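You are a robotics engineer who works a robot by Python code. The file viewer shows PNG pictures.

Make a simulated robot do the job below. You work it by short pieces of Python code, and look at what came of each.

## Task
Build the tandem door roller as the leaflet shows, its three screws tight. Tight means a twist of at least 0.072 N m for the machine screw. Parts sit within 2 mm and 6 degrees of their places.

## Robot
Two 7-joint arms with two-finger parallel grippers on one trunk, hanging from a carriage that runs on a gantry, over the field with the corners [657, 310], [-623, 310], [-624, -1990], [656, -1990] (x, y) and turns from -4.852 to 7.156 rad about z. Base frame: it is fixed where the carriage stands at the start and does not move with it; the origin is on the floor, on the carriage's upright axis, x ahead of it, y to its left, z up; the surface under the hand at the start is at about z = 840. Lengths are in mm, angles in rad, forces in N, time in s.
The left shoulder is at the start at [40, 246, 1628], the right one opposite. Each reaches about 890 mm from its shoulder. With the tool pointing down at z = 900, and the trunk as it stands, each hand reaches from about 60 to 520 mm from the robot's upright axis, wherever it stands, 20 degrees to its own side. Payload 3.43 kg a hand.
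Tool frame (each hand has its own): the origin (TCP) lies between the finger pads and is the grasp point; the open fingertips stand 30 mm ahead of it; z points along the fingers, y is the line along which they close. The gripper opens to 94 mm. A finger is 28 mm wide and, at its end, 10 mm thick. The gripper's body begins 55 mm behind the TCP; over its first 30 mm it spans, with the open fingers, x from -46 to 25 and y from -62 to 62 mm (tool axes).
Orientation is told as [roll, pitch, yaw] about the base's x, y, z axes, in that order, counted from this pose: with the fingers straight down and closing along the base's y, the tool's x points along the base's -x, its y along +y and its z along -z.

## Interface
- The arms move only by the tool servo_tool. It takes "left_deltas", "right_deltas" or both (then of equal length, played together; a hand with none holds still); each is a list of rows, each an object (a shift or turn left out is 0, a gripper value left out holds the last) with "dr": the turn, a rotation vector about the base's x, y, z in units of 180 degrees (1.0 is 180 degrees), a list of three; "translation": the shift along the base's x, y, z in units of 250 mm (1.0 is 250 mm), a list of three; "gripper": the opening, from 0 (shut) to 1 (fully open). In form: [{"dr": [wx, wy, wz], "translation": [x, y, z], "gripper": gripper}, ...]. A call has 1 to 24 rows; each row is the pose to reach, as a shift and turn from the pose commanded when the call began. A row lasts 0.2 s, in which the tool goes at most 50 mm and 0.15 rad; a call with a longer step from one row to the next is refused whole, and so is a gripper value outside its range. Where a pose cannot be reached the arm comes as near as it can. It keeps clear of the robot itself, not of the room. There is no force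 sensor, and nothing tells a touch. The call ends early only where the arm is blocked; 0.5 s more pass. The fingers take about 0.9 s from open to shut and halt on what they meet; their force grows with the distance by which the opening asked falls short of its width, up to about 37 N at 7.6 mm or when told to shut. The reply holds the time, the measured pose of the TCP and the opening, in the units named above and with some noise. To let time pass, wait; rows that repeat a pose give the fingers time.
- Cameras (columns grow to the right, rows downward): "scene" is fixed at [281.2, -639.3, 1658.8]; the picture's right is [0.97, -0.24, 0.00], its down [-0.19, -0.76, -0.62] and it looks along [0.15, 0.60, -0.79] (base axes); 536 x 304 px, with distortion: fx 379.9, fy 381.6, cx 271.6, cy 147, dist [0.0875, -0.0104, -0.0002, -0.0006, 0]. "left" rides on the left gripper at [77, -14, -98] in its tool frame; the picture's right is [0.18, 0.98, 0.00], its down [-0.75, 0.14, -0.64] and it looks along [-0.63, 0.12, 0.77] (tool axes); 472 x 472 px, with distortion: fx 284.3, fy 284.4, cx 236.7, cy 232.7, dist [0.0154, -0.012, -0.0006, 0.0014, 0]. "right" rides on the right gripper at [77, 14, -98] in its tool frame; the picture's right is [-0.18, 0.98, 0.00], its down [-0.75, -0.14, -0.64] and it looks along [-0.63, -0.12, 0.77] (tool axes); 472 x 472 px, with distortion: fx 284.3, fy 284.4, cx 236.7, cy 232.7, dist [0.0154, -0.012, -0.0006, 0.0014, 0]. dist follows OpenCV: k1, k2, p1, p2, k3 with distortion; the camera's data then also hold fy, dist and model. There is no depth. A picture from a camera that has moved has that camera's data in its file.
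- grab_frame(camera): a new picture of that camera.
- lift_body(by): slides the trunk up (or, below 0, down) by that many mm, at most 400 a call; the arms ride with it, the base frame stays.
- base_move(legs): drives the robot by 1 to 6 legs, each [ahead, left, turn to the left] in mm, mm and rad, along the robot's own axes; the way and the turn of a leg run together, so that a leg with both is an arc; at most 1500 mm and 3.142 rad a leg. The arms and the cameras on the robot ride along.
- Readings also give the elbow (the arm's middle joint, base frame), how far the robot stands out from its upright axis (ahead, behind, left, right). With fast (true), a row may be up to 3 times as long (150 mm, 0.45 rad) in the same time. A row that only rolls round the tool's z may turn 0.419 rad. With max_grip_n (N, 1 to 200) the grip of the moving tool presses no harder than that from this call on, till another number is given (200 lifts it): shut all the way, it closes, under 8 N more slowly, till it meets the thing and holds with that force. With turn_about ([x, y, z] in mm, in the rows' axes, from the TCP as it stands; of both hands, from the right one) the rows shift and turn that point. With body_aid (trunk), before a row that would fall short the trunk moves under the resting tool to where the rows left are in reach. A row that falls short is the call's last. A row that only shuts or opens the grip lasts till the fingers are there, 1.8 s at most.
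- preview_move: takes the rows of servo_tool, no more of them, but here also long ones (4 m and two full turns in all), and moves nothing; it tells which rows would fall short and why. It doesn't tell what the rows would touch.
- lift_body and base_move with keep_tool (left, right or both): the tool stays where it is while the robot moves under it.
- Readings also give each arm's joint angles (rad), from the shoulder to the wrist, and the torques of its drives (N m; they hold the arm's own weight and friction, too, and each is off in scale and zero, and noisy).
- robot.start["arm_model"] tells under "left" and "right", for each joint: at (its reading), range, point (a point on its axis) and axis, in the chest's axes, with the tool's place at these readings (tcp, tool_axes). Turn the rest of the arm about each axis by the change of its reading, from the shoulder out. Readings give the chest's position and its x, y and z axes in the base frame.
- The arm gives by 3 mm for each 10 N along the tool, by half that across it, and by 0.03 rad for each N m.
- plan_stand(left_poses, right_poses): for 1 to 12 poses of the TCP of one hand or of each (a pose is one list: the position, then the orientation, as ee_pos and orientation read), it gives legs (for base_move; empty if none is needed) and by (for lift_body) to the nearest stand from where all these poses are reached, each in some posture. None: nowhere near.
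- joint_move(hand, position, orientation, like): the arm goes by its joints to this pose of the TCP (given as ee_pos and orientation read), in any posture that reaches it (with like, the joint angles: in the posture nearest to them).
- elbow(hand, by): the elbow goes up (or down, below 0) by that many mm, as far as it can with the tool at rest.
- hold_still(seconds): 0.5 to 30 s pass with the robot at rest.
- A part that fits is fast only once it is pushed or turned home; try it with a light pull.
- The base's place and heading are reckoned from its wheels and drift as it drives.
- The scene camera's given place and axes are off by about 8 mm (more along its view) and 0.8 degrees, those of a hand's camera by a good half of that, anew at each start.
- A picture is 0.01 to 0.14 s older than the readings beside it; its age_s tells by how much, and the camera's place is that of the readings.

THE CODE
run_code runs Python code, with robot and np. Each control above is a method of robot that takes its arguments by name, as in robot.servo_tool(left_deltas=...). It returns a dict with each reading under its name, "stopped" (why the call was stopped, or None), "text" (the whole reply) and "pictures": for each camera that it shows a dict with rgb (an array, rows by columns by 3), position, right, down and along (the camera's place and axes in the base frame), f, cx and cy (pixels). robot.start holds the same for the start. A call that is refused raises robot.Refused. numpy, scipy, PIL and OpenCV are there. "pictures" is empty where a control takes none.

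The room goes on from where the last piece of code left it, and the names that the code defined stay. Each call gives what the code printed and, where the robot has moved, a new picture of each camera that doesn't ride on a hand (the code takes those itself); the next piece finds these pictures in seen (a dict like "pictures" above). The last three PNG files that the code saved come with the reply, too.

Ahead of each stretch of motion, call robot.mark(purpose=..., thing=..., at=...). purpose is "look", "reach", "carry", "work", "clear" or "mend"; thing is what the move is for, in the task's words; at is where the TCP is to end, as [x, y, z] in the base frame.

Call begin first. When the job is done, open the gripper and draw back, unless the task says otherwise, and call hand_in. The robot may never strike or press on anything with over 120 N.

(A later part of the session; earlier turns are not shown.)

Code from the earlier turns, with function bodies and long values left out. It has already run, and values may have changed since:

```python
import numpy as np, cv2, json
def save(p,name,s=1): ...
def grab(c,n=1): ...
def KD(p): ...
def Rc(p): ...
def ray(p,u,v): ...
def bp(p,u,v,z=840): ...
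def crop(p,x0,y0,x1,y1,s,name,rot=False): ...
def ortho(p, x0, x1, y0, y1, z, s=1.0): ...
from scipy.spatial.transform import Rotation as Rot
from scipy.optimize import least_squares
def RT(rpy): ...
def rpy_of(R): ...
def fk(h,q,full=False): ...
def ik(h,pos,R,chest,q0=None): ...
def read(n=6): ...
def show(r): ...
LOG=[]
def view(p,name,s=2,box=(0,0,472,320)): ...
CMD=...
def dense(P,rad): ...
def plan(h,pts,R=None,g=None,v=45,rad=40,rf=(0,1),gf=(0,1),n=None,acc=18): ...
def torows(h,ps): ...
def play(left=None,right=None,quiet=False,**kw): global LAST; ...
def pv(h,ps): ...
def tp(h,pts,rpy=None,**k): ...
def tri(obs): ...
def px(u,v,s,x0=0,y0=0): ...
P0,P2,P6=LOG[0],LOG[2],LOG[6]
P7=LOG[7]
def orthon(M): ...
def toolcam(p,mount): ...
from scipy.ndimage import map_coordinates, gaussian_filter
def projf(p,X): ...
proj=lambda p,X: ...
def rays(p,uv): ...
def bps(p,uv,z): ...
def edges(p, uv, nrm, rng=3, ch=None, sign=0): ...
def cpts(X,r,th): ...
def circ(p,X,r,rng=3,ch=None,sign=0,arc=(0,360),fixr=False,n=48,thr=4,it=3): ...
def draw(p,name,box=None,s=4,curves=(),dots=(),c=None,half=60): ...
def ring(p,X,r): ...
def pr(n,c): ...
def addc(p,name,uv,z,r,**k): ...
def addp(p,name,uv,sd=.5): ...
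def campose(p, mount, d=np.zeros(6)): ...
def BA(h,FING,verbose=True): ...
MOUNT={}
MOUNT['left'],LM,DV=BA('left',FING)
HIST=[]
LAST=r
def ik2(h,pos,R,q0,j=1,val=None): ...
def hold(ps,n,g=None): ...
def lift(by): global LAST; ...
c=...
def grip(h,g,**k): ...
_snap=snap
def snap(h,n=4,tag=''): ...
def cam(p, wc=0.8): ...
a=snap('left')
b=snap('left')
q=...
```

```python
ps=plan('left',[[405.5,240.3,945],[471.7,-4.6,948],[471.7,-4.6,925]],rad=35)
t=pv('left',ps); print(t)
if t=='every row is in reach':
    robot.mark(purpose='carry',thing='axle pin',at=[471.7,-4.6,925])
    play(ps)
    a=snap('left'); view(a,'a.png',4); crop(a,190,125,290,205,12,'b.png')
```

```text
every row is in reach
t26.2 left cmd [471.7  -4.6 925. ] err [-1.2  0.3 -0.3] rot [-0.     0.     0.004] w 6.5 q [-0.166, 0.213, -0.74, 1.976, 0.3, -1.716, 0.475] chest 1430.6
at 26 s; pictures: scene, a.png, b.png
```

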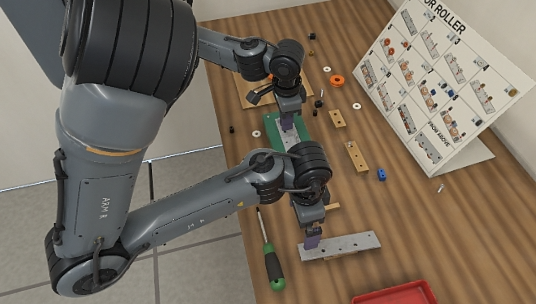

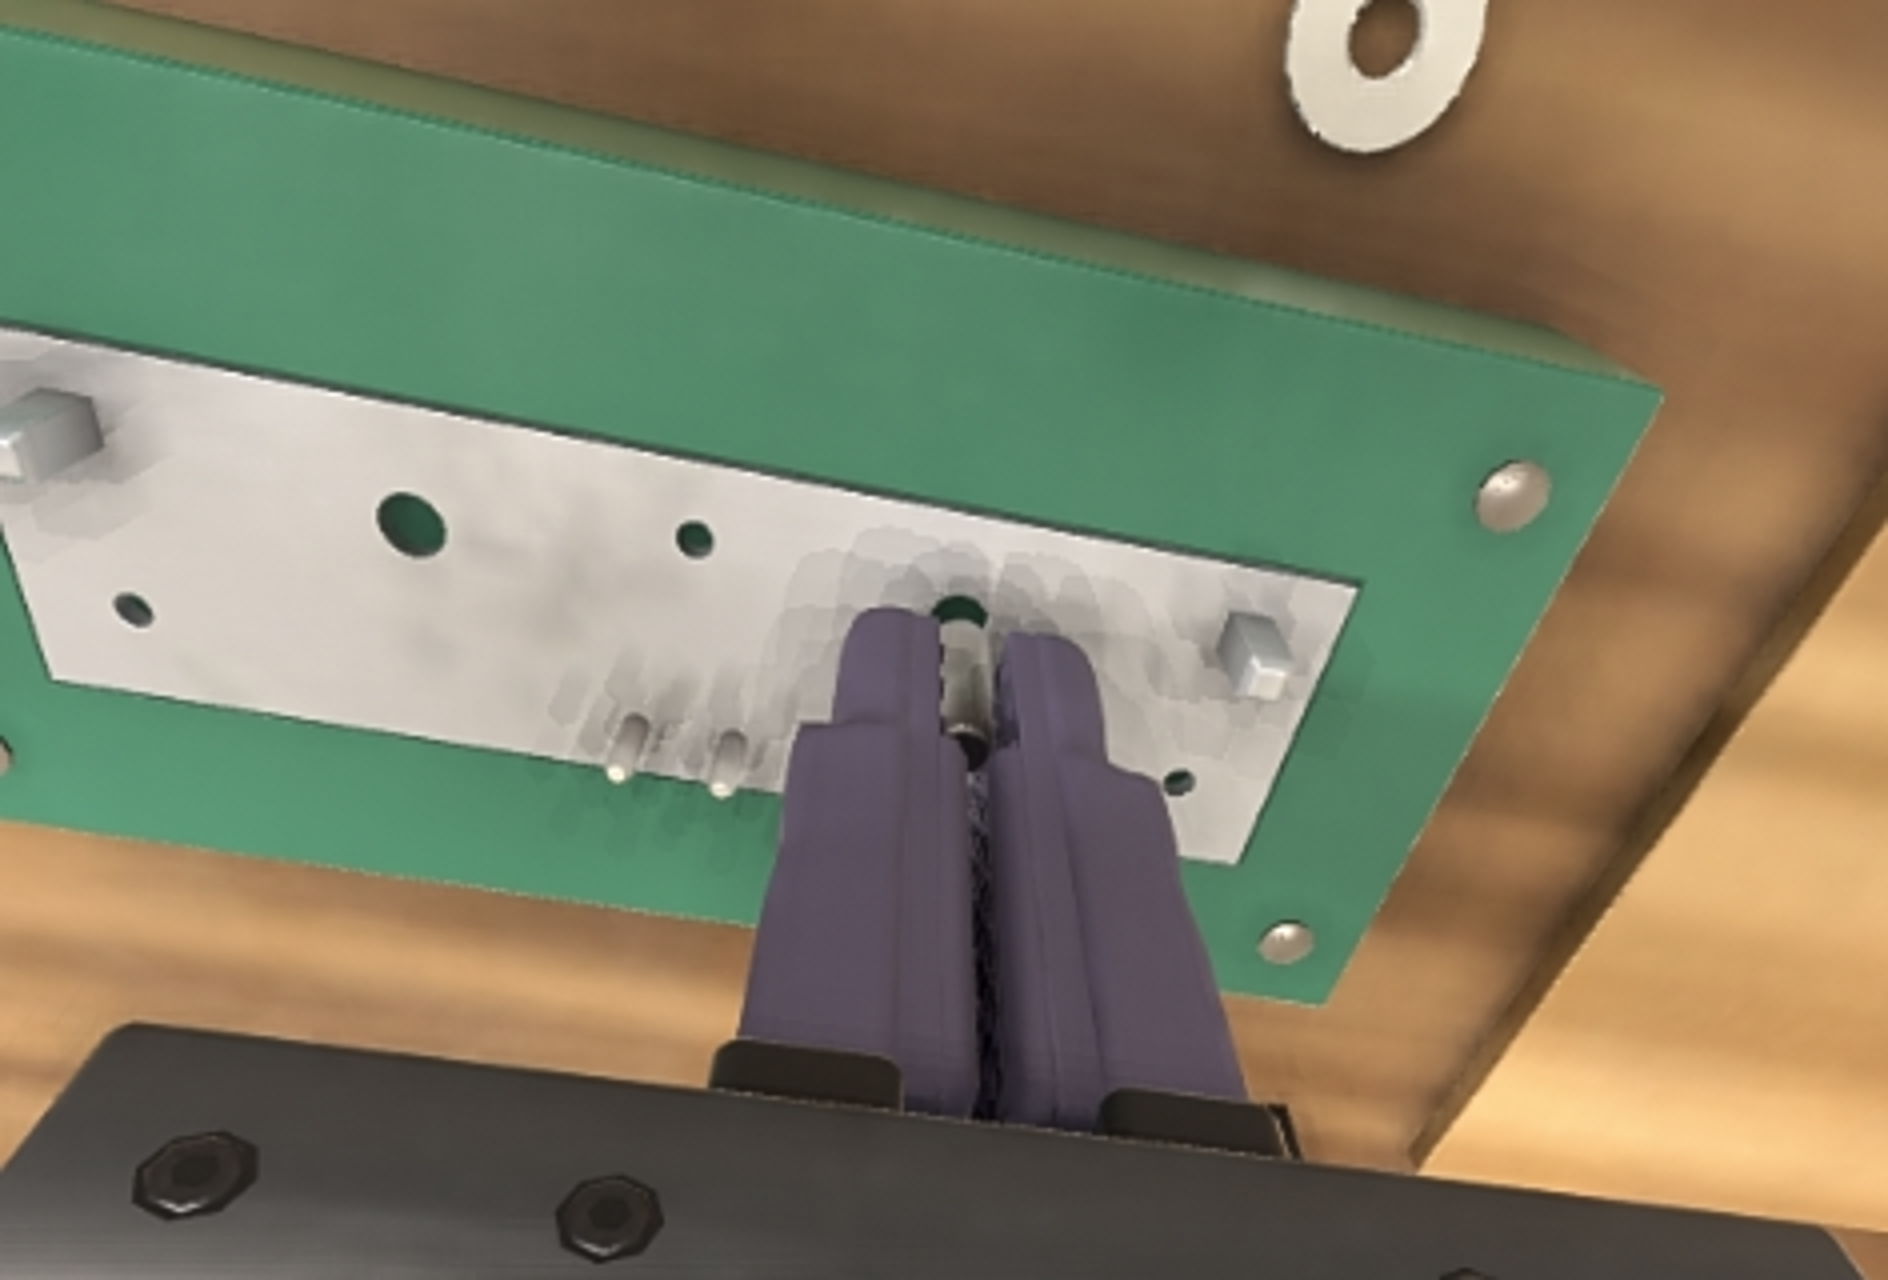

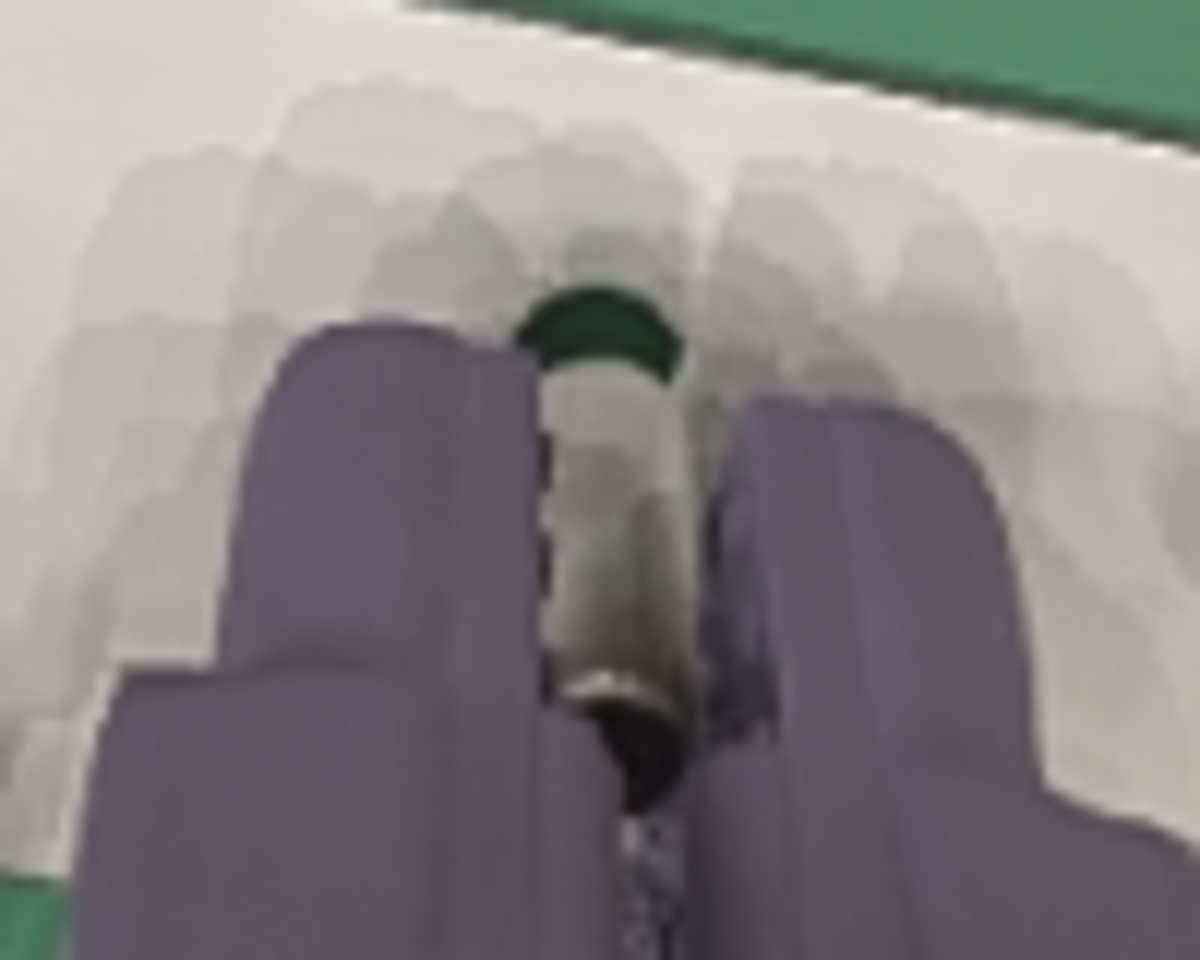

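```python
ZP=872.0
# features: ('c',x,y,z,r) circle ; ('x',x,y0,y1,z) line of constant x ; ('y',y,x0,x1,z) line of constant y. base frame, turned by FYAW about FC
FC=np.array([475.,-41.,0]); FYAW=0.0
FEAT={'h1':['c',466.6,-77.2,ZP,4.2],'h2':['c',466.5,-4.9,ZP,4.2],'s0':['c',461.5,-41,ZP,2.35],'s1':['c',485.7,-115.7,ZP,2.35],'s2':['c',485.6,33.1,ZP,2.35],
 'r1':['c',436.6,61.4,ZP+.3,4.2],'r2':['c',513,61.1,ZP+.3,4.2],'r3':['c',436.6,-143.2,ZP+.3,4.2],'r4':['c',513,-143.2,ZP+.3,4.2],
 'pn':['x',451.7,-127,45,ZP],'pf':['x',498.4,-127,45,ZP],'pl':['y',47.5,454,496,ZP],'pr':['y',-129.6,454,496,ZP],
 'ff':['x',526,-153,71,ZP-.5],'fl':['y',73.9,426,523,ZP-.5],'fr':['y',-156,426,523,ZP-.5]}
CHS={'h':([1,0,0],1),'s':([1,0,0],1),'r':([1,0,0],-1),'p':([1,0,0],-1),'f':([1,-1,0],1)}
def fw(P,yaw=None):
    return (P-FC)@Rot.from_euler('z',FYAW if yaw is None else yaw).as_matrix().T+FC
def fsamples(f):
    if f[0]=='c':
        th=np.linspace(0,2*np.pi,20 if f[4]>3 else 14,endpoint=False); P=cpts(f[1:4],f[4],th); N=np.c_[np.cos(th),np.sin(th),0*th]
    else:
        t=np.arange(f[2],f[3],4.); o=np.ones_like(t)
        if f[0]=='x': P=np.c_[f[1]*o,t,f[4]*o]; N=np.c_[o*np.sign(f[1]-FC[0]),0*o,0*o]
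        else: P=np.c_[t,f[1]*o,f[4]*o]; N=np.c_[0*o,o*np.sign(f[1]-FC[1]),0*o]
    return P,N
def handmask(p):
    im=gaussian_filter(p['rgbf'],(.7,.7,0)); m=(im[...,2]>im[...,1]+4)&(im[...,0]>im[...,1]-3)&(im.sum(-1)<450)
    m=cv2.morphologyEx(m.astype(np.uint8),cv2.MORPH_OPEN,np.ones((3,3),np.uint8))
    v,u=np.mgrid[:472,:472]; m[v>(250+u*.118 if p['cam']=='left' else 318-u*.105)]=1
    return cv2.dilate(m,np.ones((7,7),np.uint8))>0
def fedges(q,rng,use=None,occ=None):
    m=q.setdefault('mask',None); 
    if m is None: m=q['mask']=handmask(q)
    out=[]
    for n,f in FEAT.items():
        if use and n not in use: continue
        if n=='fl' and q['position'][1]>f[1]-3: continue
        if n=='fr' and q['position'][1]<f[1]+3: continue
        if n=='ff' and q['position'][0]>f[1]-3: continue
        P,N=fsamples(f); Tg=np.c_[-N[:,1],N[:,0],N[:,2]]
        vis=((fw(P)-q['position'])@q['along'])>60
        if occ is not None: vis&=~occ(q,fw(P))
        uv=projf(q,fw(P)); tg=projf(q,fw(P+.1*Tg))-uv; nr=np.c_[tg[:,1],-tg[:,0]]; nr/=np.linalg.norm(nr,axis=1)[:,None]
        nr*=np.sign(np.sum(nr*(projf(q,fw(P+.1*N))-uv),1))[:,None]
        vis&=(uv[:,0]>4)&(uv[:,0]<467)&(uv[:,1]>4)&(uv[:,1]<330)
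        vis[vis]=~m[uv[vis,1].astype(int),uv[vis,0].astype(int)]
        if vis.sum()<3: continue
        e,s=edges(q,uv[vis],nr[vis],rng,*CHS[n[0]]); ok=s>7
        if ok.sum()>=3: out.append((n,np.where(vis)[0][ok],e[ok],nr[vis][ok]))
    return out
def moved(q,d):
    o=dict(q); R=Rot.from_rotvec(d[3:]).as_matrix(); c=q['T']
    o['T']=c+d[:3]; o['RT']=R@q['RT']; o['position']=o['T']+R@(q['position']-c); o['right'],o['down'],o['along']=(R@Rc(q)).T; return o
def fres(q,E,F=None,yaw=None):
    F=F or FEAT
    return np.concatenate([np.sum((projf(q,fw(fsamples(F[n])[0][i],yaw))-e)*nr,1)*(.5 if n[0]=='r' else 1) for n,i,e,nr in E])
PRI=np.array([1.,1,1,.003,.003,.003])
def locate(p,use=None,occ=None,verbose=True,d0=None):
    q0=cam(p); q0['mask']=handmask(p); d=np.zeros(6) if d0 is None else np.array(d0,float)
    for rng in (4,2.5,1.5):
        E=fedges(moved(q0,d),rng,use,occ)
        so=least_squares(lambda d:np.r_[fres(moved(q0,d),E)/.25,d/PRI],d,loss='cauchy',f_scale=max(1,rng-1),x_scale=PRI); d=so.x
    q=moved(q0,d); q['E']=E; q['d']=d; sd=np.sqrt(np.diag(np.linalg.inv(so.jac.T@so.jac)))
    if verbose: print('loc T',q['T'].round(2),'T-cmd',(q['T']-p.get('cmd',q0['T'])).round(2),'rpy',rpy_of(q['RT']).round(4),'med px',round(np.median(np.abs(so.fun[:-6]))*.25,2),'n',len(so.fun)-6,'sd',sd[:3].round(2),''.join(n+' ' for n,*_ in E))
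    return q
def refit(views,occ=None,use=None):
    global FYAW
    qs=[locate(p,verbose=False,occ=occ,use=use) for p in views]; q0=[cam(p) for p in views]
    keys=[(n,j) for n,f in FEAT.items() for j in ((1,2,4) if f[0]=='c' else (1,))]
    v0=np.array([FEAT[n][j] for n,j in keys])
    def un(x):
        F={n:list(f) for n,f in FEAT.items()}
        for (n,j),v in zip(keys,x[:len(keys)]): F[n][j]=v
        for n in ('ff','fl','fr'): F[n][4]=ZP+x[len(keys)+1]
        return F,x[len(keys)],x[len(keys)+2:].reshape(-1,6)
    def f(x):
        F,yaw,D=un(x)
        return np.concatenate([fres(moved(a,d),q['E'],F,yaw)/.25 for a,d,q in zip(q0,D,qs)]+[(D/PRI*1.6).ravel(),(x[:len(keys)]-v0)/3,[x[len(keys)+1]/1]])
    so=least_squares(f,np.r_[v0,FYAW,FEAT['ff'][4]-ZP,np.ravel([q['d'] for q in qs])],loss='soft_l1',x_scale='jac',max_nfev=25)
    F,FYAW,D=un(so.x); FEAT.update(F); print('yaw',FYAW,'med',np.median(np.abs(so.fun))*.25)
    for p,d in zip(views,D): print(p['id'],d.round(4))
PA=LOG[-1]
for k in range(2): refit([P2,P6,P7,PA])
for n,f in FEAT.items(): print(n,np.round(f[1:],2))
q=locate(PA); draw(q,'a.png',dots=[(e,'red') for n,i,e,nr in q['E']])
q=locate(P6); draw(q,'b.png',dots=[(e,'red') for n,i,e,nr in q['E']])
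```

```text
yaw -0.00016729993114064114 med 0.06587889967620536
2 [ 3.644e-01  2.269e-01 -5.590e-02 -2.000e-04 -7.000e-04 -1.300e-03]
6 [-0.5287 -0.4249 -0.0047  0.0021 -0.0056  0.001 ]
7 [ 0.4969  0.5875 -0.1301  0.0008 -0.0009  0.0006]
14 [-1.1145e+00 -5.2550e-01 -5.6160e-01  2.6000e-03 -4.9000e-03  7.0000e-04]
yaw -0.0002669481830534254 med 0.06958466895319082
2 [ 4.837e-01  2.364e-01 -8.390e-02 -1.000e-04 -5.000e-04 -7.000e-04]
6 [-0.4172 -0.3714  0.0546  0.0022 -0.0056  0.0009]
7 [ 5.912e-01  6.322e-01 -1.370e-01  9.000e-04 -1.300e-03  5.000e-04]
14 [-9.934e-01 -4.664e-01 -5.216e-01  2.500e-03 -4.800e-03  7.000e-04]
h1 [467.11 -76.85 872.     4.18]
h2 [467.09  -4.77 872.     4.12]
s0 [462.12 -40.82 872.     2.38]
s1 [ 486.13 -114.98  872.      2.36]
s2 [486.09  33.35 872.     2.33]
r1 [437.2   61.56 872.3    4.21]
r2 [513.5   61.45 872.3    4.3 ]
r3 [ 437.23 -143.3   872.3     4.26]
r4 [ 513.54 -143.19  872.3     4.24]
pn [ 452.1 -127.    45.   872. ]
pf [ 499.08 -127.     45.    872.  ]
pl [ 47.36 454.   496.   872.  ]
pr [-128.89  454.    496.    872.  ]
ff [ 526.83 -153.     71.    871.21]
fl [ 74.14 426.   523.   871.21]
fr [-155.74  426.    523.    871.21]
loc T [470.42  -5.17 924.41] T-cmd [-1.28 -0.57 -0.59] rpy [ 0.0035 -0.0053  0.0042] med px 0.08 n 243 sd [0.05 0.07 0.04] h1 h2 s0 s1 s2 r1 r2 pn pf pl pr ff fl 
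loc T [477.91  -3.8  984.87] T-cmd [-0.46 -0.39  0.05] rpy [ 0.0055 -0.0058 -0.0038] med px 0.06 n 341 sd [0.13 0.1  0.06] h1 h2 s0 s1 s2 r1 r2 r3 r4 pn pf pl pr ff fl fr
at 26 s; pictures: a.png, b.png
```

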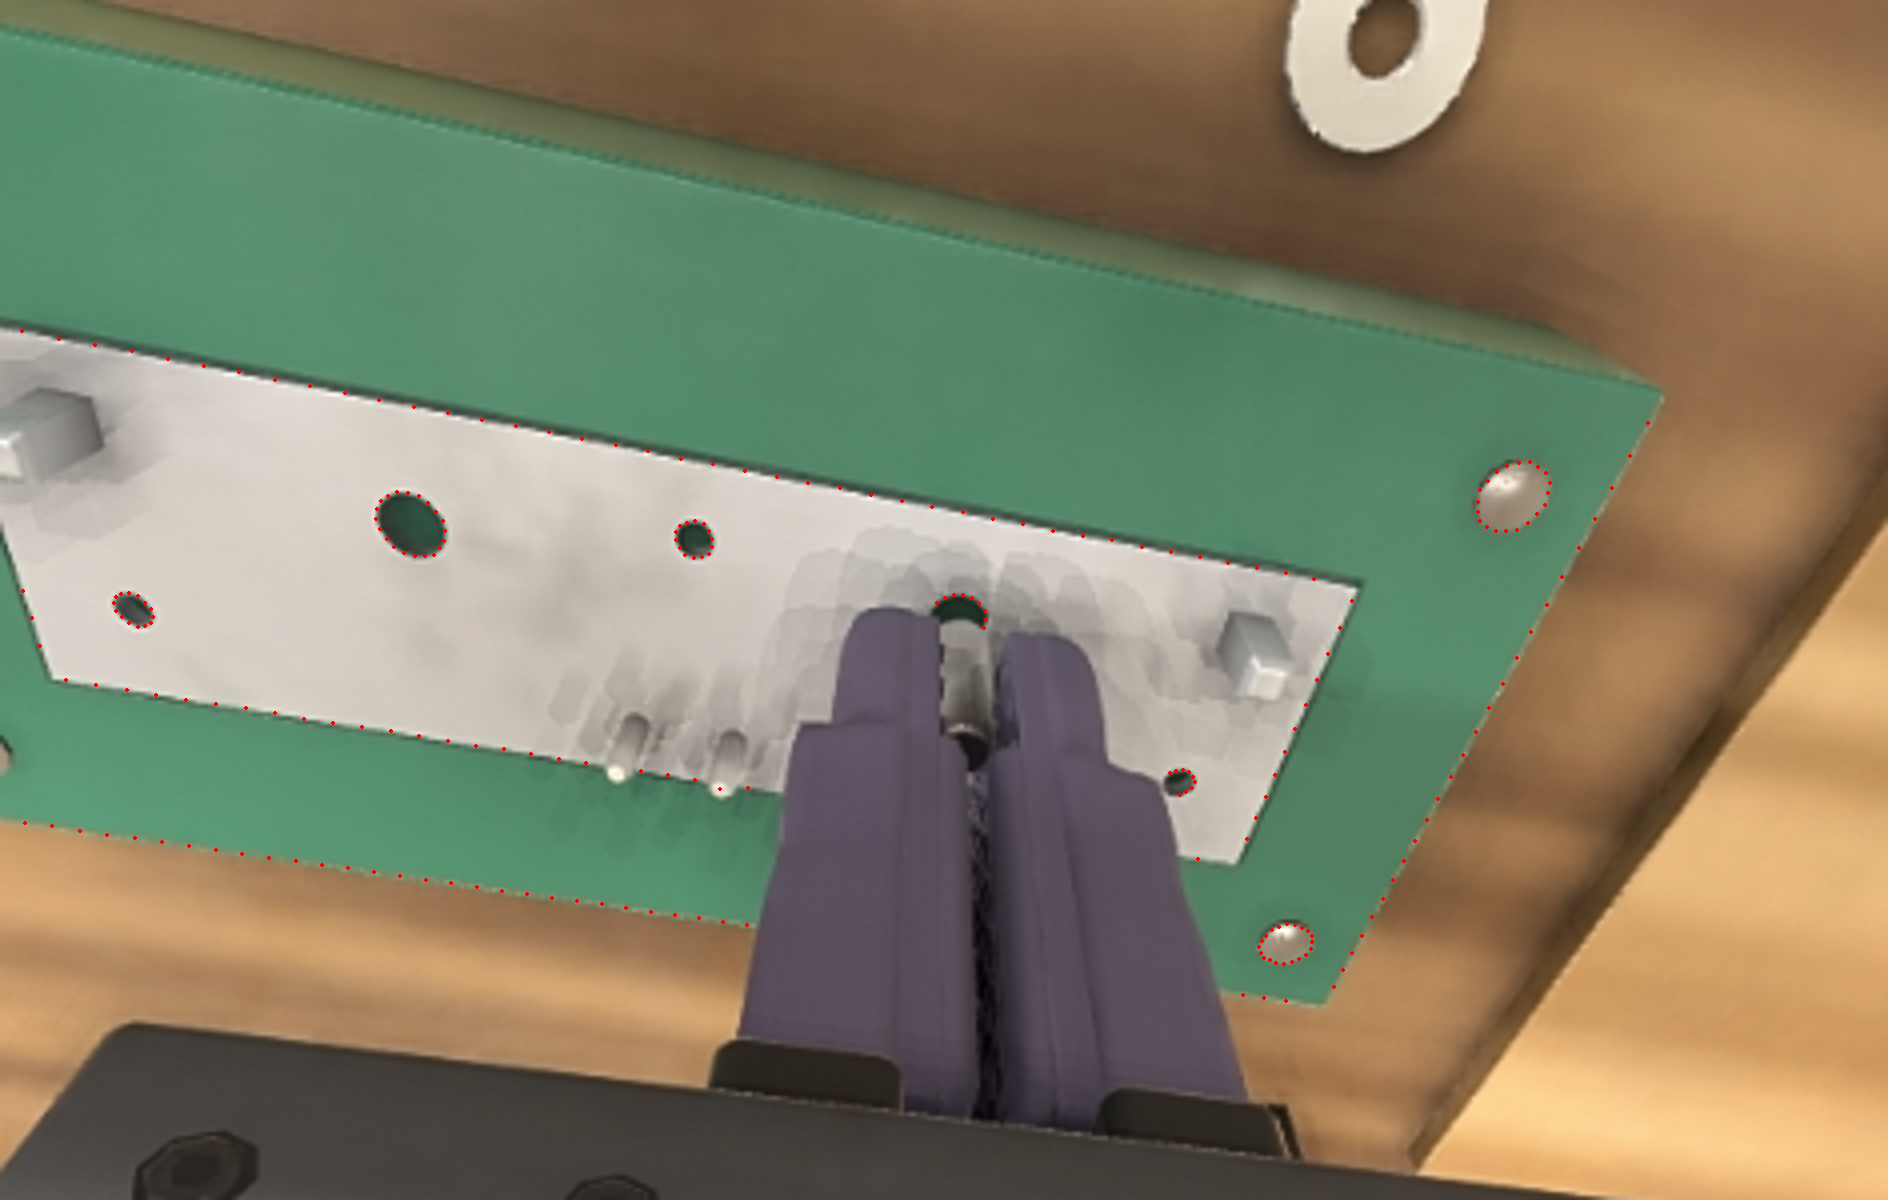

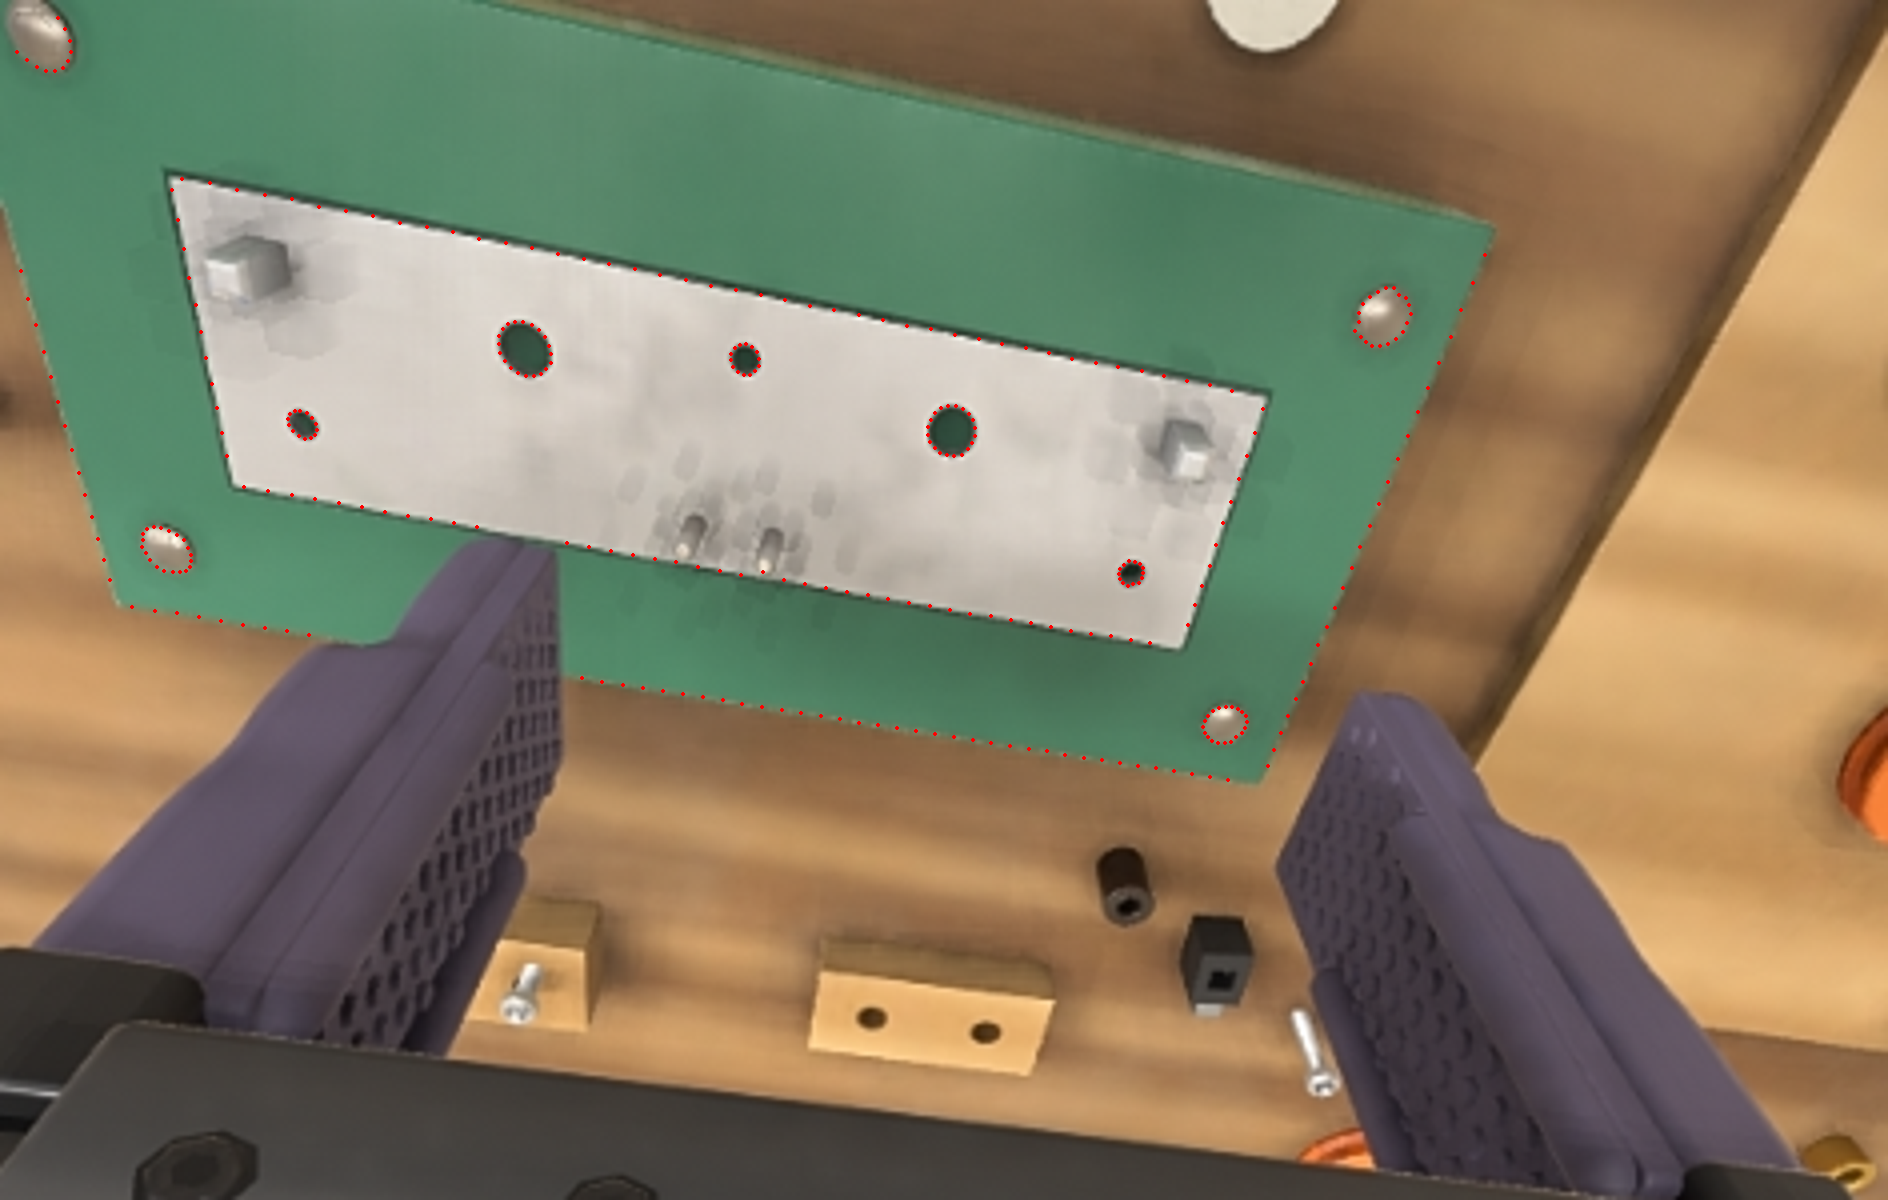

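```python
def remount(h,rv_world,Rtool=None):
    Rt=RT([0,0,0]) if Rtool is None else Rtool
    Rd=Rt.T@Rot.from_rotvec(rv_world).as_matrix()@Rt; t,Rm=MOUNT[h]; c=np.array([0,0,30.])
    MOUNT[h]=(c+Rd@(t-c),Rd@Rm)
remount('left',[0.0024,-0.0055,0.0008]); print(MOUNT['left'][0])
for k in range(2): refit([P2,P6,P7,PA])
for n in ['h1','h2','s0','s1','s2','pn','ff']: print(n,np.round(FEAT[n][1:],2))
def F3(n): return fw(np.array([FEAT[n][1:4]]))[0]
q=locate(PA)
def tw(q,v): return q['T']+q['RT']@np.array(v,float)
def wt(q,X): return q['RT'].T@(np.array(X,float)-q['T'])
c=circ(q,tw(q,[5.2,-.5,43]),4,ch=[1,0,0],sign=-1,arc=(135,235),fixr=True,rng=2.5,n=90); pr('pin',c); print(wt(q,c['X']),'hole',F3('h2'))
draw(q,'a.png',c=c['uv'],s=14,half=35,curves=[(ring(q,c['X'],4),'red'),(ring(q,c['X']+[0,0,26],4),'yellow')],dots=[(c['e'],'blue')])
```

```text
[ 69.3892486  -14.4734026  -95.30575433]
yaw -2.958466835223243e-07 med 0.06297056544942738
2 [ 1.606e-01  5.920e-02  1.880e-02 -4.000e-04  3.000e-04 -1.000e-04]
6 [-0.2482 -0.2455  0.127   0.     -0.0017  0.0004]
7 [ 5.806e-01  5.513e-01 -1.687e-01  4.000e-04  2.000e-04  3.000e-04]
14 [-7.120e-01 -3.219e-01 -4.761e-01  2.000e-04 -7.000e-04  2.000e-04]
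yaw 1.1936869219799953e-05 med 0.06444541354780216
2 [ 0.1973  0.0822  0.0296 -0.0004  0.0003  0.    ]
6 [-2.101e-01 -2.376e-01  1.395e-01  1.000e-04 -1.800e-03  5.000e-04]
7 [ 6.209e-01  5.320e-01 -1.749e-01  6.000e-04 -1.000e-04  2.000e-04]
14 [-6.661e-01 -3.086e-01 -4.675e-01  3.000e-04 -7.000e-04  3.000e-04]
h1 [467.38 -76.77 872.     4.18]
h2 [467.35  -4.66 872.     4.13]
s0 [462.39 -40.73 872.     2.38]
s1 [ 486.41 -114.92  872.      2.36]
s2 [486.38  33.47 872.     2.33]
pn [ 452.35 -127.     45.    872.  ]
ff [ 527.14 -153.     71.    871.27]
loc T [470.76  -5.01 924.46] T-cmd [-0.94 -0.41 -0.54] rpy [ 0.0012 -0.001   0.0037] med px 0.08 n 244 sd [0.05 0.07 0.04] h1 h2 s0 s1 s2 r1 r2 pn pf pl pr ff fl 
pin [466.45  -4.77 881.45] r 4.0 med 0.01 n 25
[ 4.35077371  0.20475277 43.00171591] hole [467.34631984  -4.6599812  872.        ]
at 26 s; pictures: a.png
```

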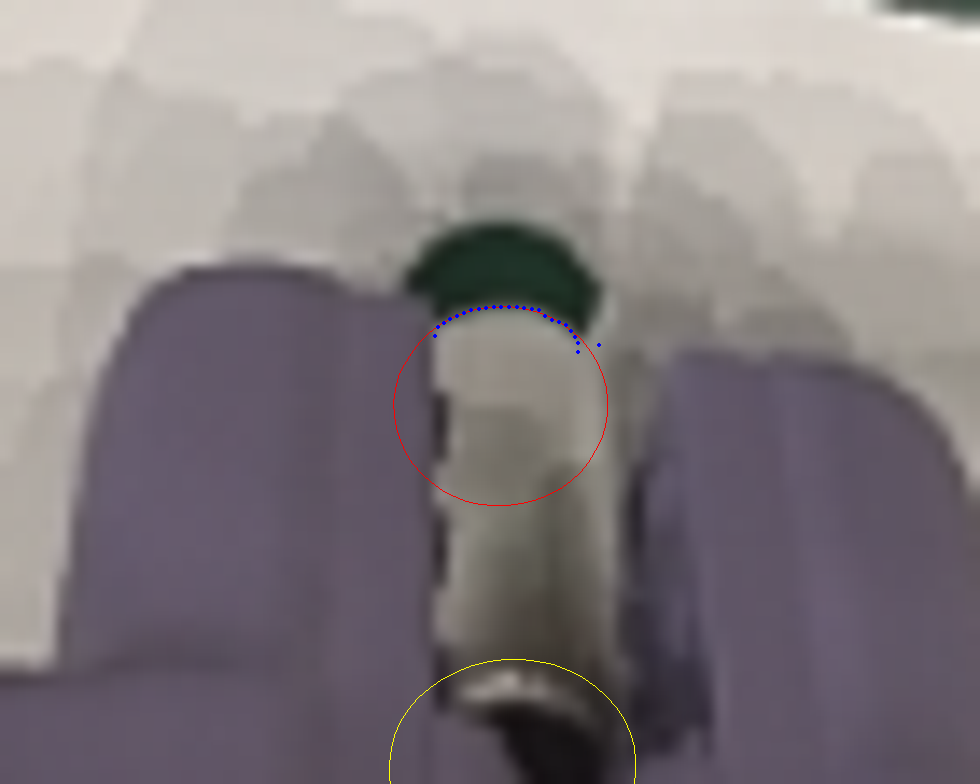

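```python
robot.mark(purpose='carry',thing='axle pin',at=[473,-4.5,914.5])
play(plan('left',[[472.9,-4.5,920],[472.9,-4.5,914.5]],v=3.5,rad=2))
a=snap('left'); q=locate(a)
draw(q,'a.png',c=c['uv'],s=14,half=35,curves=[(ring(q,F3('h2'),4.15),'red')])
print(LAST['left_joint torques'],HIST[-2]['tq'])
```

```text
t27.3 left cmd [472.9  -4.5 914.5] err [-0.2  0.6  0.1] rot [0.002 0.002 0.004] w 6.5 q [-0.171, 0.202, -0.73, 1.943, 0.298, -1.688, 0.463] chest 1430.6
loc T [472.79  -4.86 914.  ] T-cmd [-0.11 -0.36 -0.5 ] rpy [ 0.0017 -0.0016  0.0041] med px 0.09 n 234 sd [0.04 0.06 0.04] h1 h2 s0 s1 s2 r1 r2 pn pf pl ff fl 
[3.95, -1.69, 1.24, 6.86, 0.12, 0.2, 0.06] [ 3.46 -2.07  1.57  6.81  0.06  0.06 -0.01]
at 27 s; pictures: scene, a.png
```

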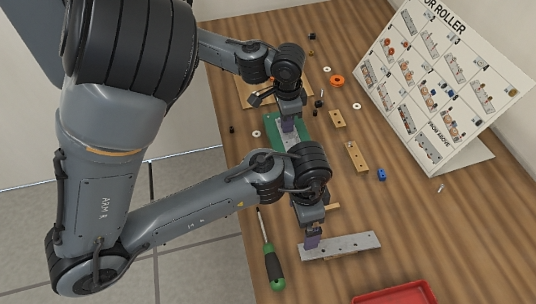

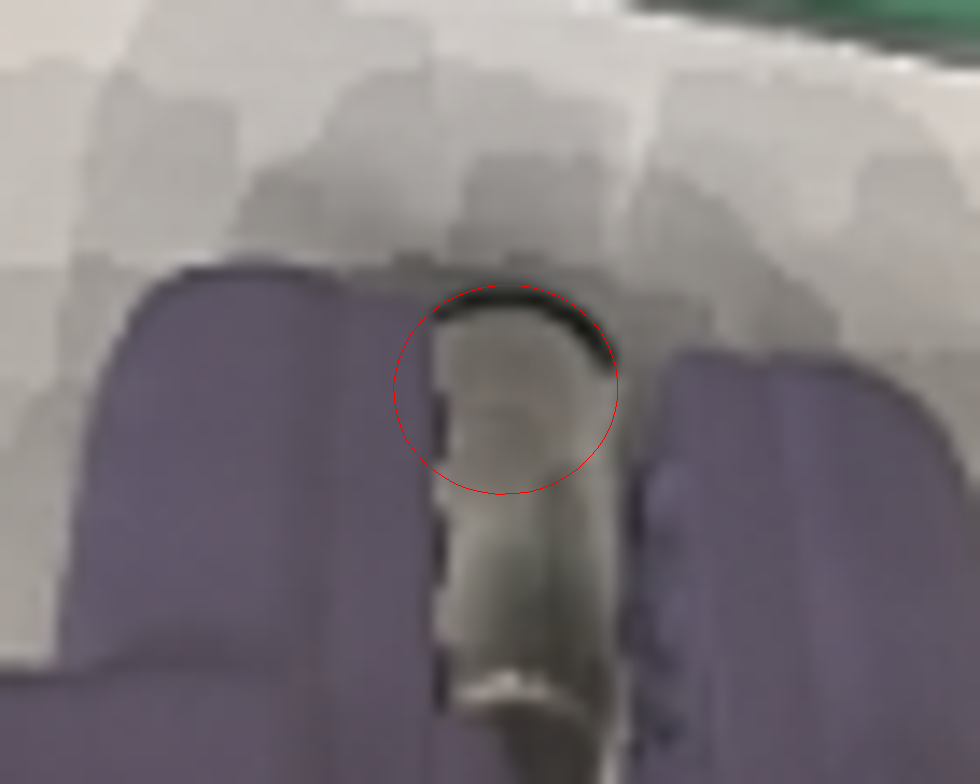

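```python
robot.mark(purpose='work',thing='axle pin',at=[472.6,-4.4,910.5])
play(plan('left',[[472.6,-4.4,910.5]],v=2))
a=snap('left'); q=locate(a)
draw(q,'a.png',c=c['uv'],s=14,half=35,curves=[(ring(q,F3('h2'),4.15),'red')])
print(LAST['left_joint torques'])
```

```text
t28.2 left cmd [472.6  -4.4 910.5] err [-0.7  1.   1.7] rot [-0.     0.002  0.006] w 6.5 q [-0.173, 0.201, -0.726, 1.936, 0.298, -1.679, 0.461] chest 1430.7
loc T [472.25  -4.68 911.21] T-cmd [-0.35 -0.28  0.71] rpy [ 0.0009 -0.0034  0.0037] med px 0.08 n 227 sd [0.04 0.05 0.04] h1 s0 s1 s2 r1 r2 pn pf pl ff fl 
[3.05, -1.58, 1.37, 6.32, 0.13, 0.34, 0.08]
at 28 s; pictures: scene, a.png
```

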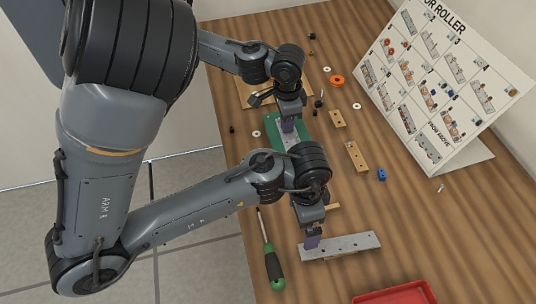

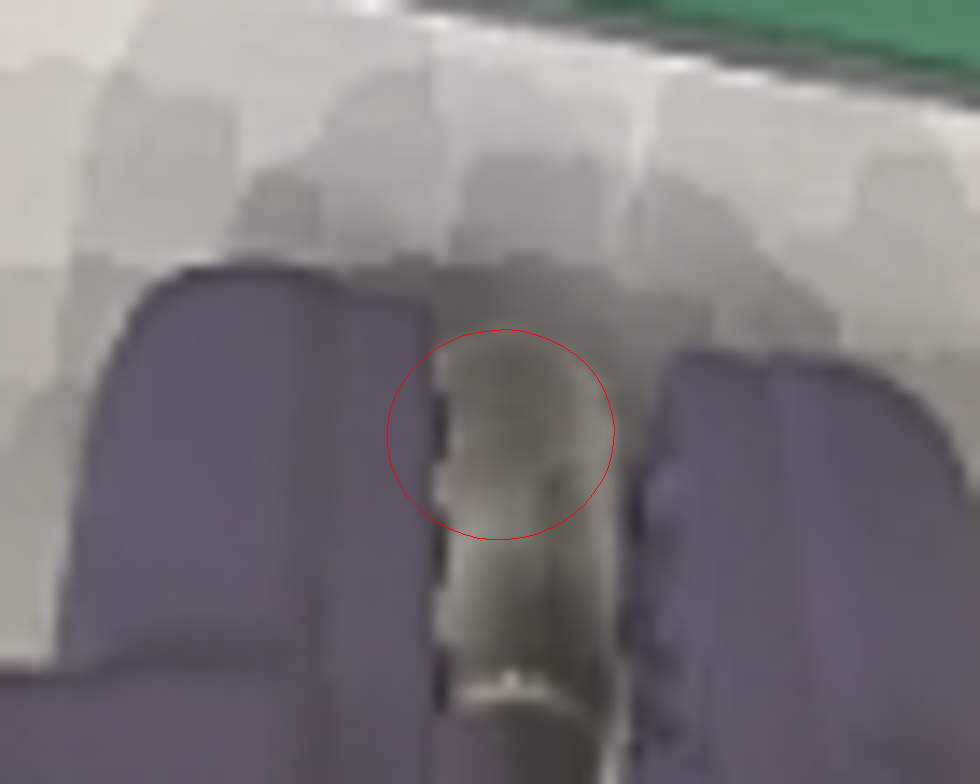

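```python
robot.mark(purpose='work',thing='axle pin',at=[472.5,-4.4,905.5])
play(plan('left',[[472.5,-4.4,905.5]],v=2))
a=snap('left'); q=locate(a,d0=[0,0,4,0,0,0])
draw(q,'a.png',c=c['uv'],s=14,half=35,curves=[(ring(q,F3('h2'),4.15),'red')])
print(LAST['left_joint torques'])
```

```text
t29.3 left cmd [472.5  -4.4 905.5] err [0.6 0.6 5.2] rot [0.002 0.004 0.004] w 6.5 q [-0.173, 0.195, -0.723, 1.929, 0.297, -1.679, 0.456] chest 1430.7
loc T [472.7   -4.66 910.12] T-cmd [ 0.2  -0.26  4.62] rpy [0.001  0.0002 0.0029] med px 0.09 n 228 sd [0.04 0.06 0.04] h1 h2 s0 s1 s2 r1 r2 pn pf pl ff fl 
[2.77, -0.3, 1.09, 3.17, 0.05, 0.98, 0.05]
at 29 s; pictures: scene, a.png
```

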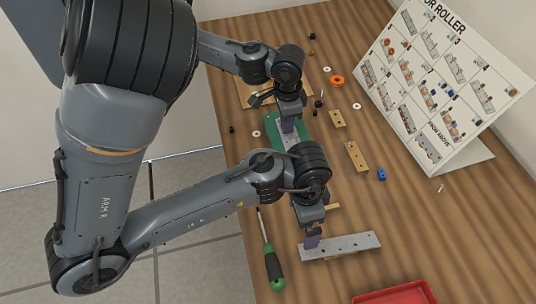

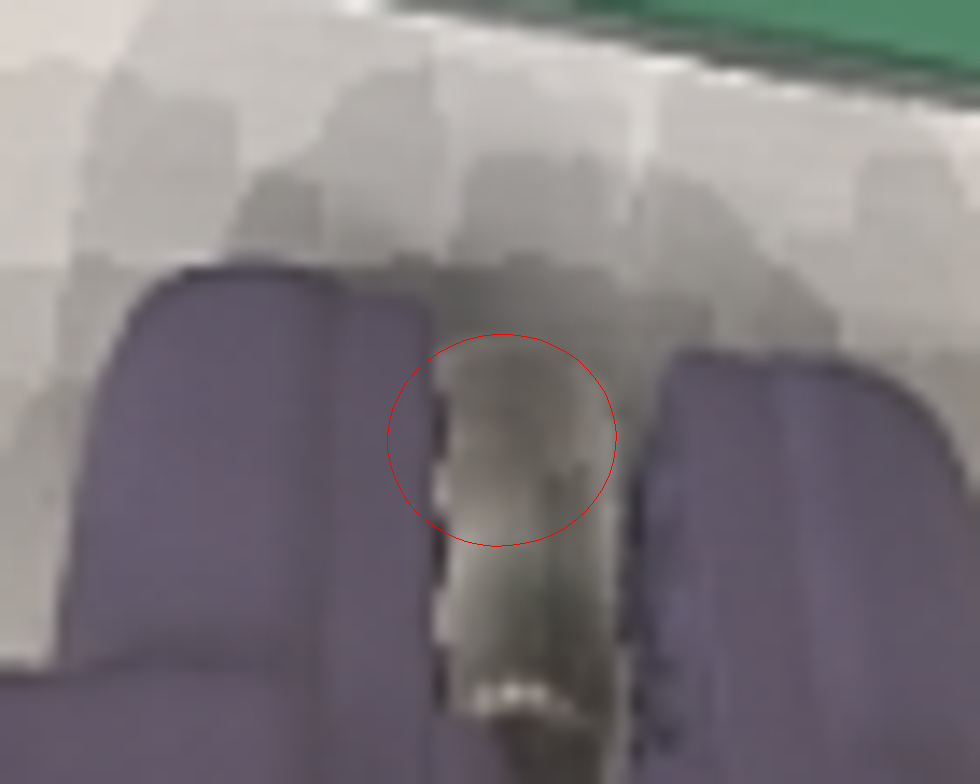

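```python
play(plan('left',[[472.5,-4.4,902]],v=2))
a=snap('left'); q=locate(a,d0=[0,0,6,0,0,0])
draw(q,'a.png',c=c['uv'],s=14,half=35,curves=[(ring(q,F3('h2'),4.15),'red')])
print(LAST['left_joint torques'])
```

```text
t30.2 left cmd [472.5  -4.4 902. ] err [0.9 0.7 7.1] rot [-0.     0.003  0.004] w 6.5 q [-0.175, 0.192, -0.719, 1.922, 0.297, -1.672, 0.454] chest 1430.7
loc T [473.22  -4.66 907.56] T-cmd [ 0.72 -0.26  5.56] rpy [ 0.0009 -0.0006  0.0033] med px 0.09 n 226 sd [0.04 0.06 0.04] h1 s0 s1 s2 r1 r2 pn pf pl ff fl 
[1.06, 0.32, 1.62, 2.88, 0.17, 0.92, 0.03]
at 30 s; pictures: scene, a.png
```

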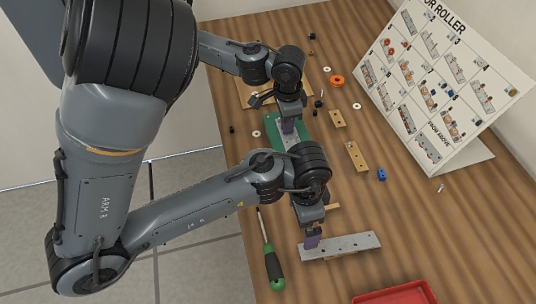

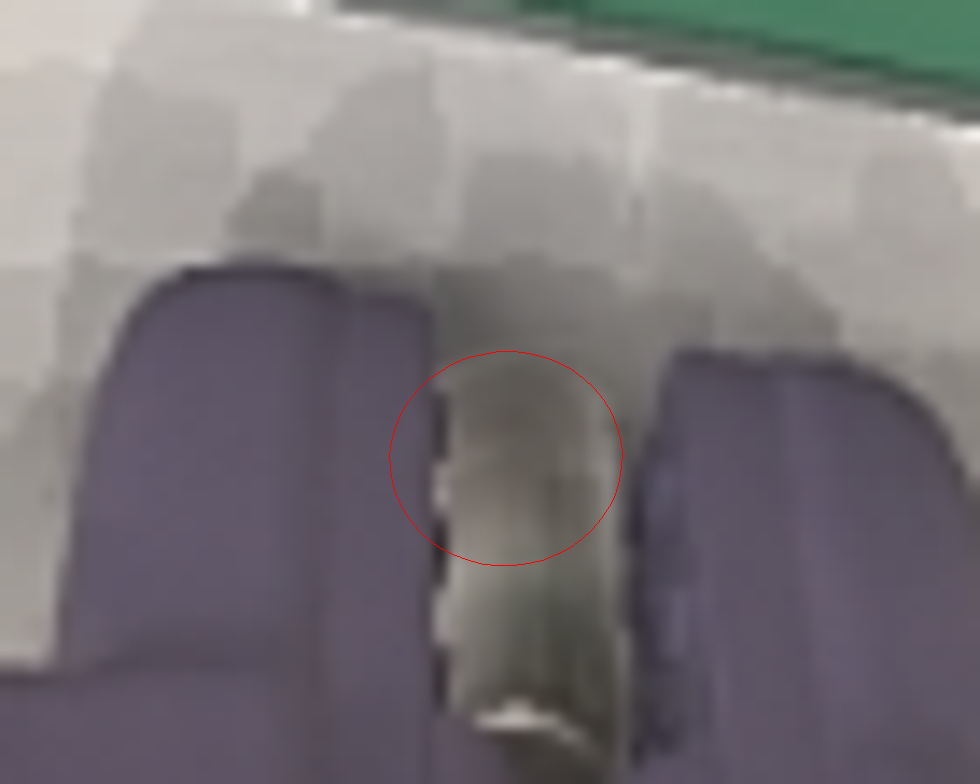

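```python
play(plan('left',[[473.0,-4.4,909.8]],v=4))
a=snap('left'); q=locate(a,d0=[0,0,0,0,0,0])
draw(q,'a.png',c=c['uv'],s=14,half=35,curves=[(ring(q,F3('h2'),4.15),'red')])
print(LAST['left_joint torques'])
q2=locate(a,use=['r1','r2','ff','fl'])
```

```text
t30.7 left cmd [473.   -4.4 909.8] err [ 0.4  0.6 -0.6] rot [0.002 0.    0.004] w 6.5 q [-0.175, 0.195, -0.721, 1.925, 0.297, -1.672, 0.456] chest 1430.3
loc T [473.19  -4.69 907.51] T-cmd [ 0.19 -0.29 -2.29] rpy [ 0.0017 -0.0018  0.0035] med px 0.1 n 230 sd [0.04 0.06 0.04] h1 h2 s0 s1 s2 r1 r2 pn pf pl ff fl 
[5.22, -1.85, 0.76, 7.45, 0.11, 0.11, 0.11]
loc T [473.57  -4.8  907.5 ] T-cmd [ 0.57 -0.4  -2.3 ] rpy [0.0027 0.0013 0.0038] med px 0.05 n 94 sd [0.17 0.22 0.19] r1 r2 ff fl
at 31 s; pictures: scene, a.png
```

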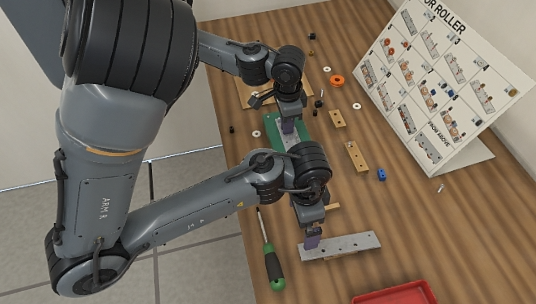

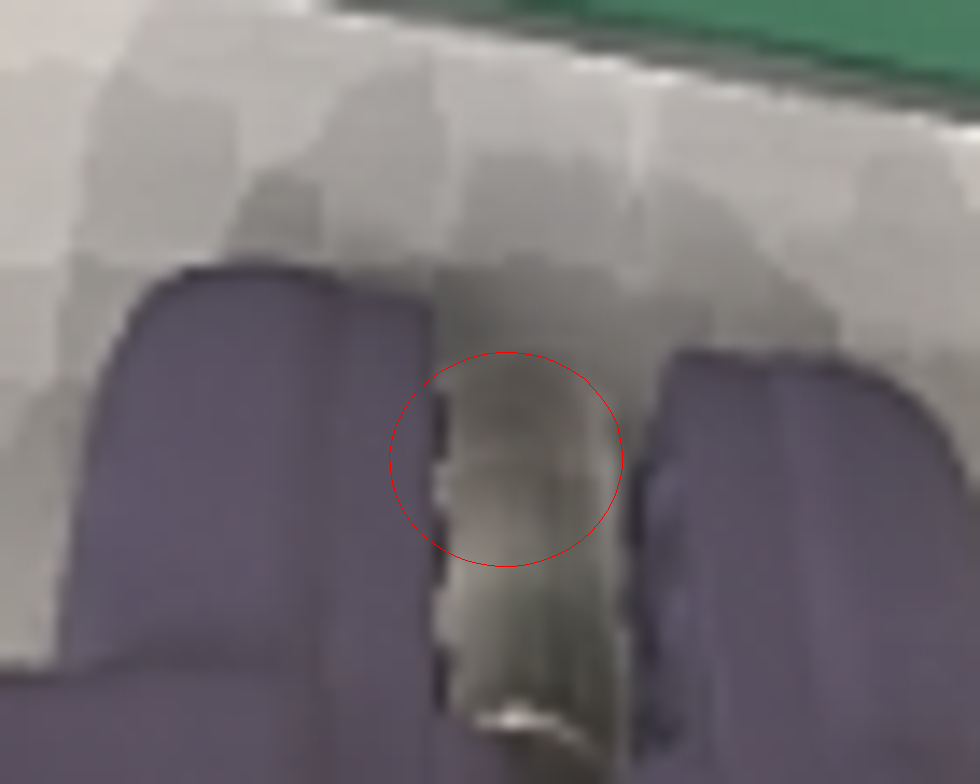

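```python
robot.mark(purpose='clear',thing='axle pin',at=[465,45,950])
c0=CMD['left']
play([dict(p=np.array([473,-4.4,908.]),R=c0['R'],g=0.0),dict(p=np.array([473,-4.4,908.]),R=c0['R'],g=0.22)]+[dict(p=np.array([473,-4.4,908.]),R=c0['R'],g=0.22)],quiet=True)
play(plan('left',[[473,-4.4,945],[462,50,950]],g=0.45,rad=20,gf=(.3,1)))
a=snap('left'); q=locate(a); PB=a
X=F3('h2')
draw(q,'a.png',c=projf(q,X)[0]+[0,10],s=14,half=45,curves=[(ring(q,X,4.15),'red'),(ring(q,X+[0,0,23],2.7),'yellow')])
view(a,'b.png',4)
```

```text
t33.0 left cmd [462.  50. 950.] err [-0.3  1.3 -0.9] rot [0.002 0.    0.004] w 42.5 q [-0.265, 0.278, -0.616, 2.122, 0.347, -1.759, 0.332] chest 1430.9
loc T [461.61  50.76 947.54] T-cmd [-0.39  0.76 -2.46] rpy [ 0.0014 -0.0049  0.0025] med px 0.08 n 223 sd [0.1  0.12 0.12] h1 h2 s0 s2 r1 r2 pn pf pl ff fl
at 33 s; pictures: scene, a.png, b.png
```

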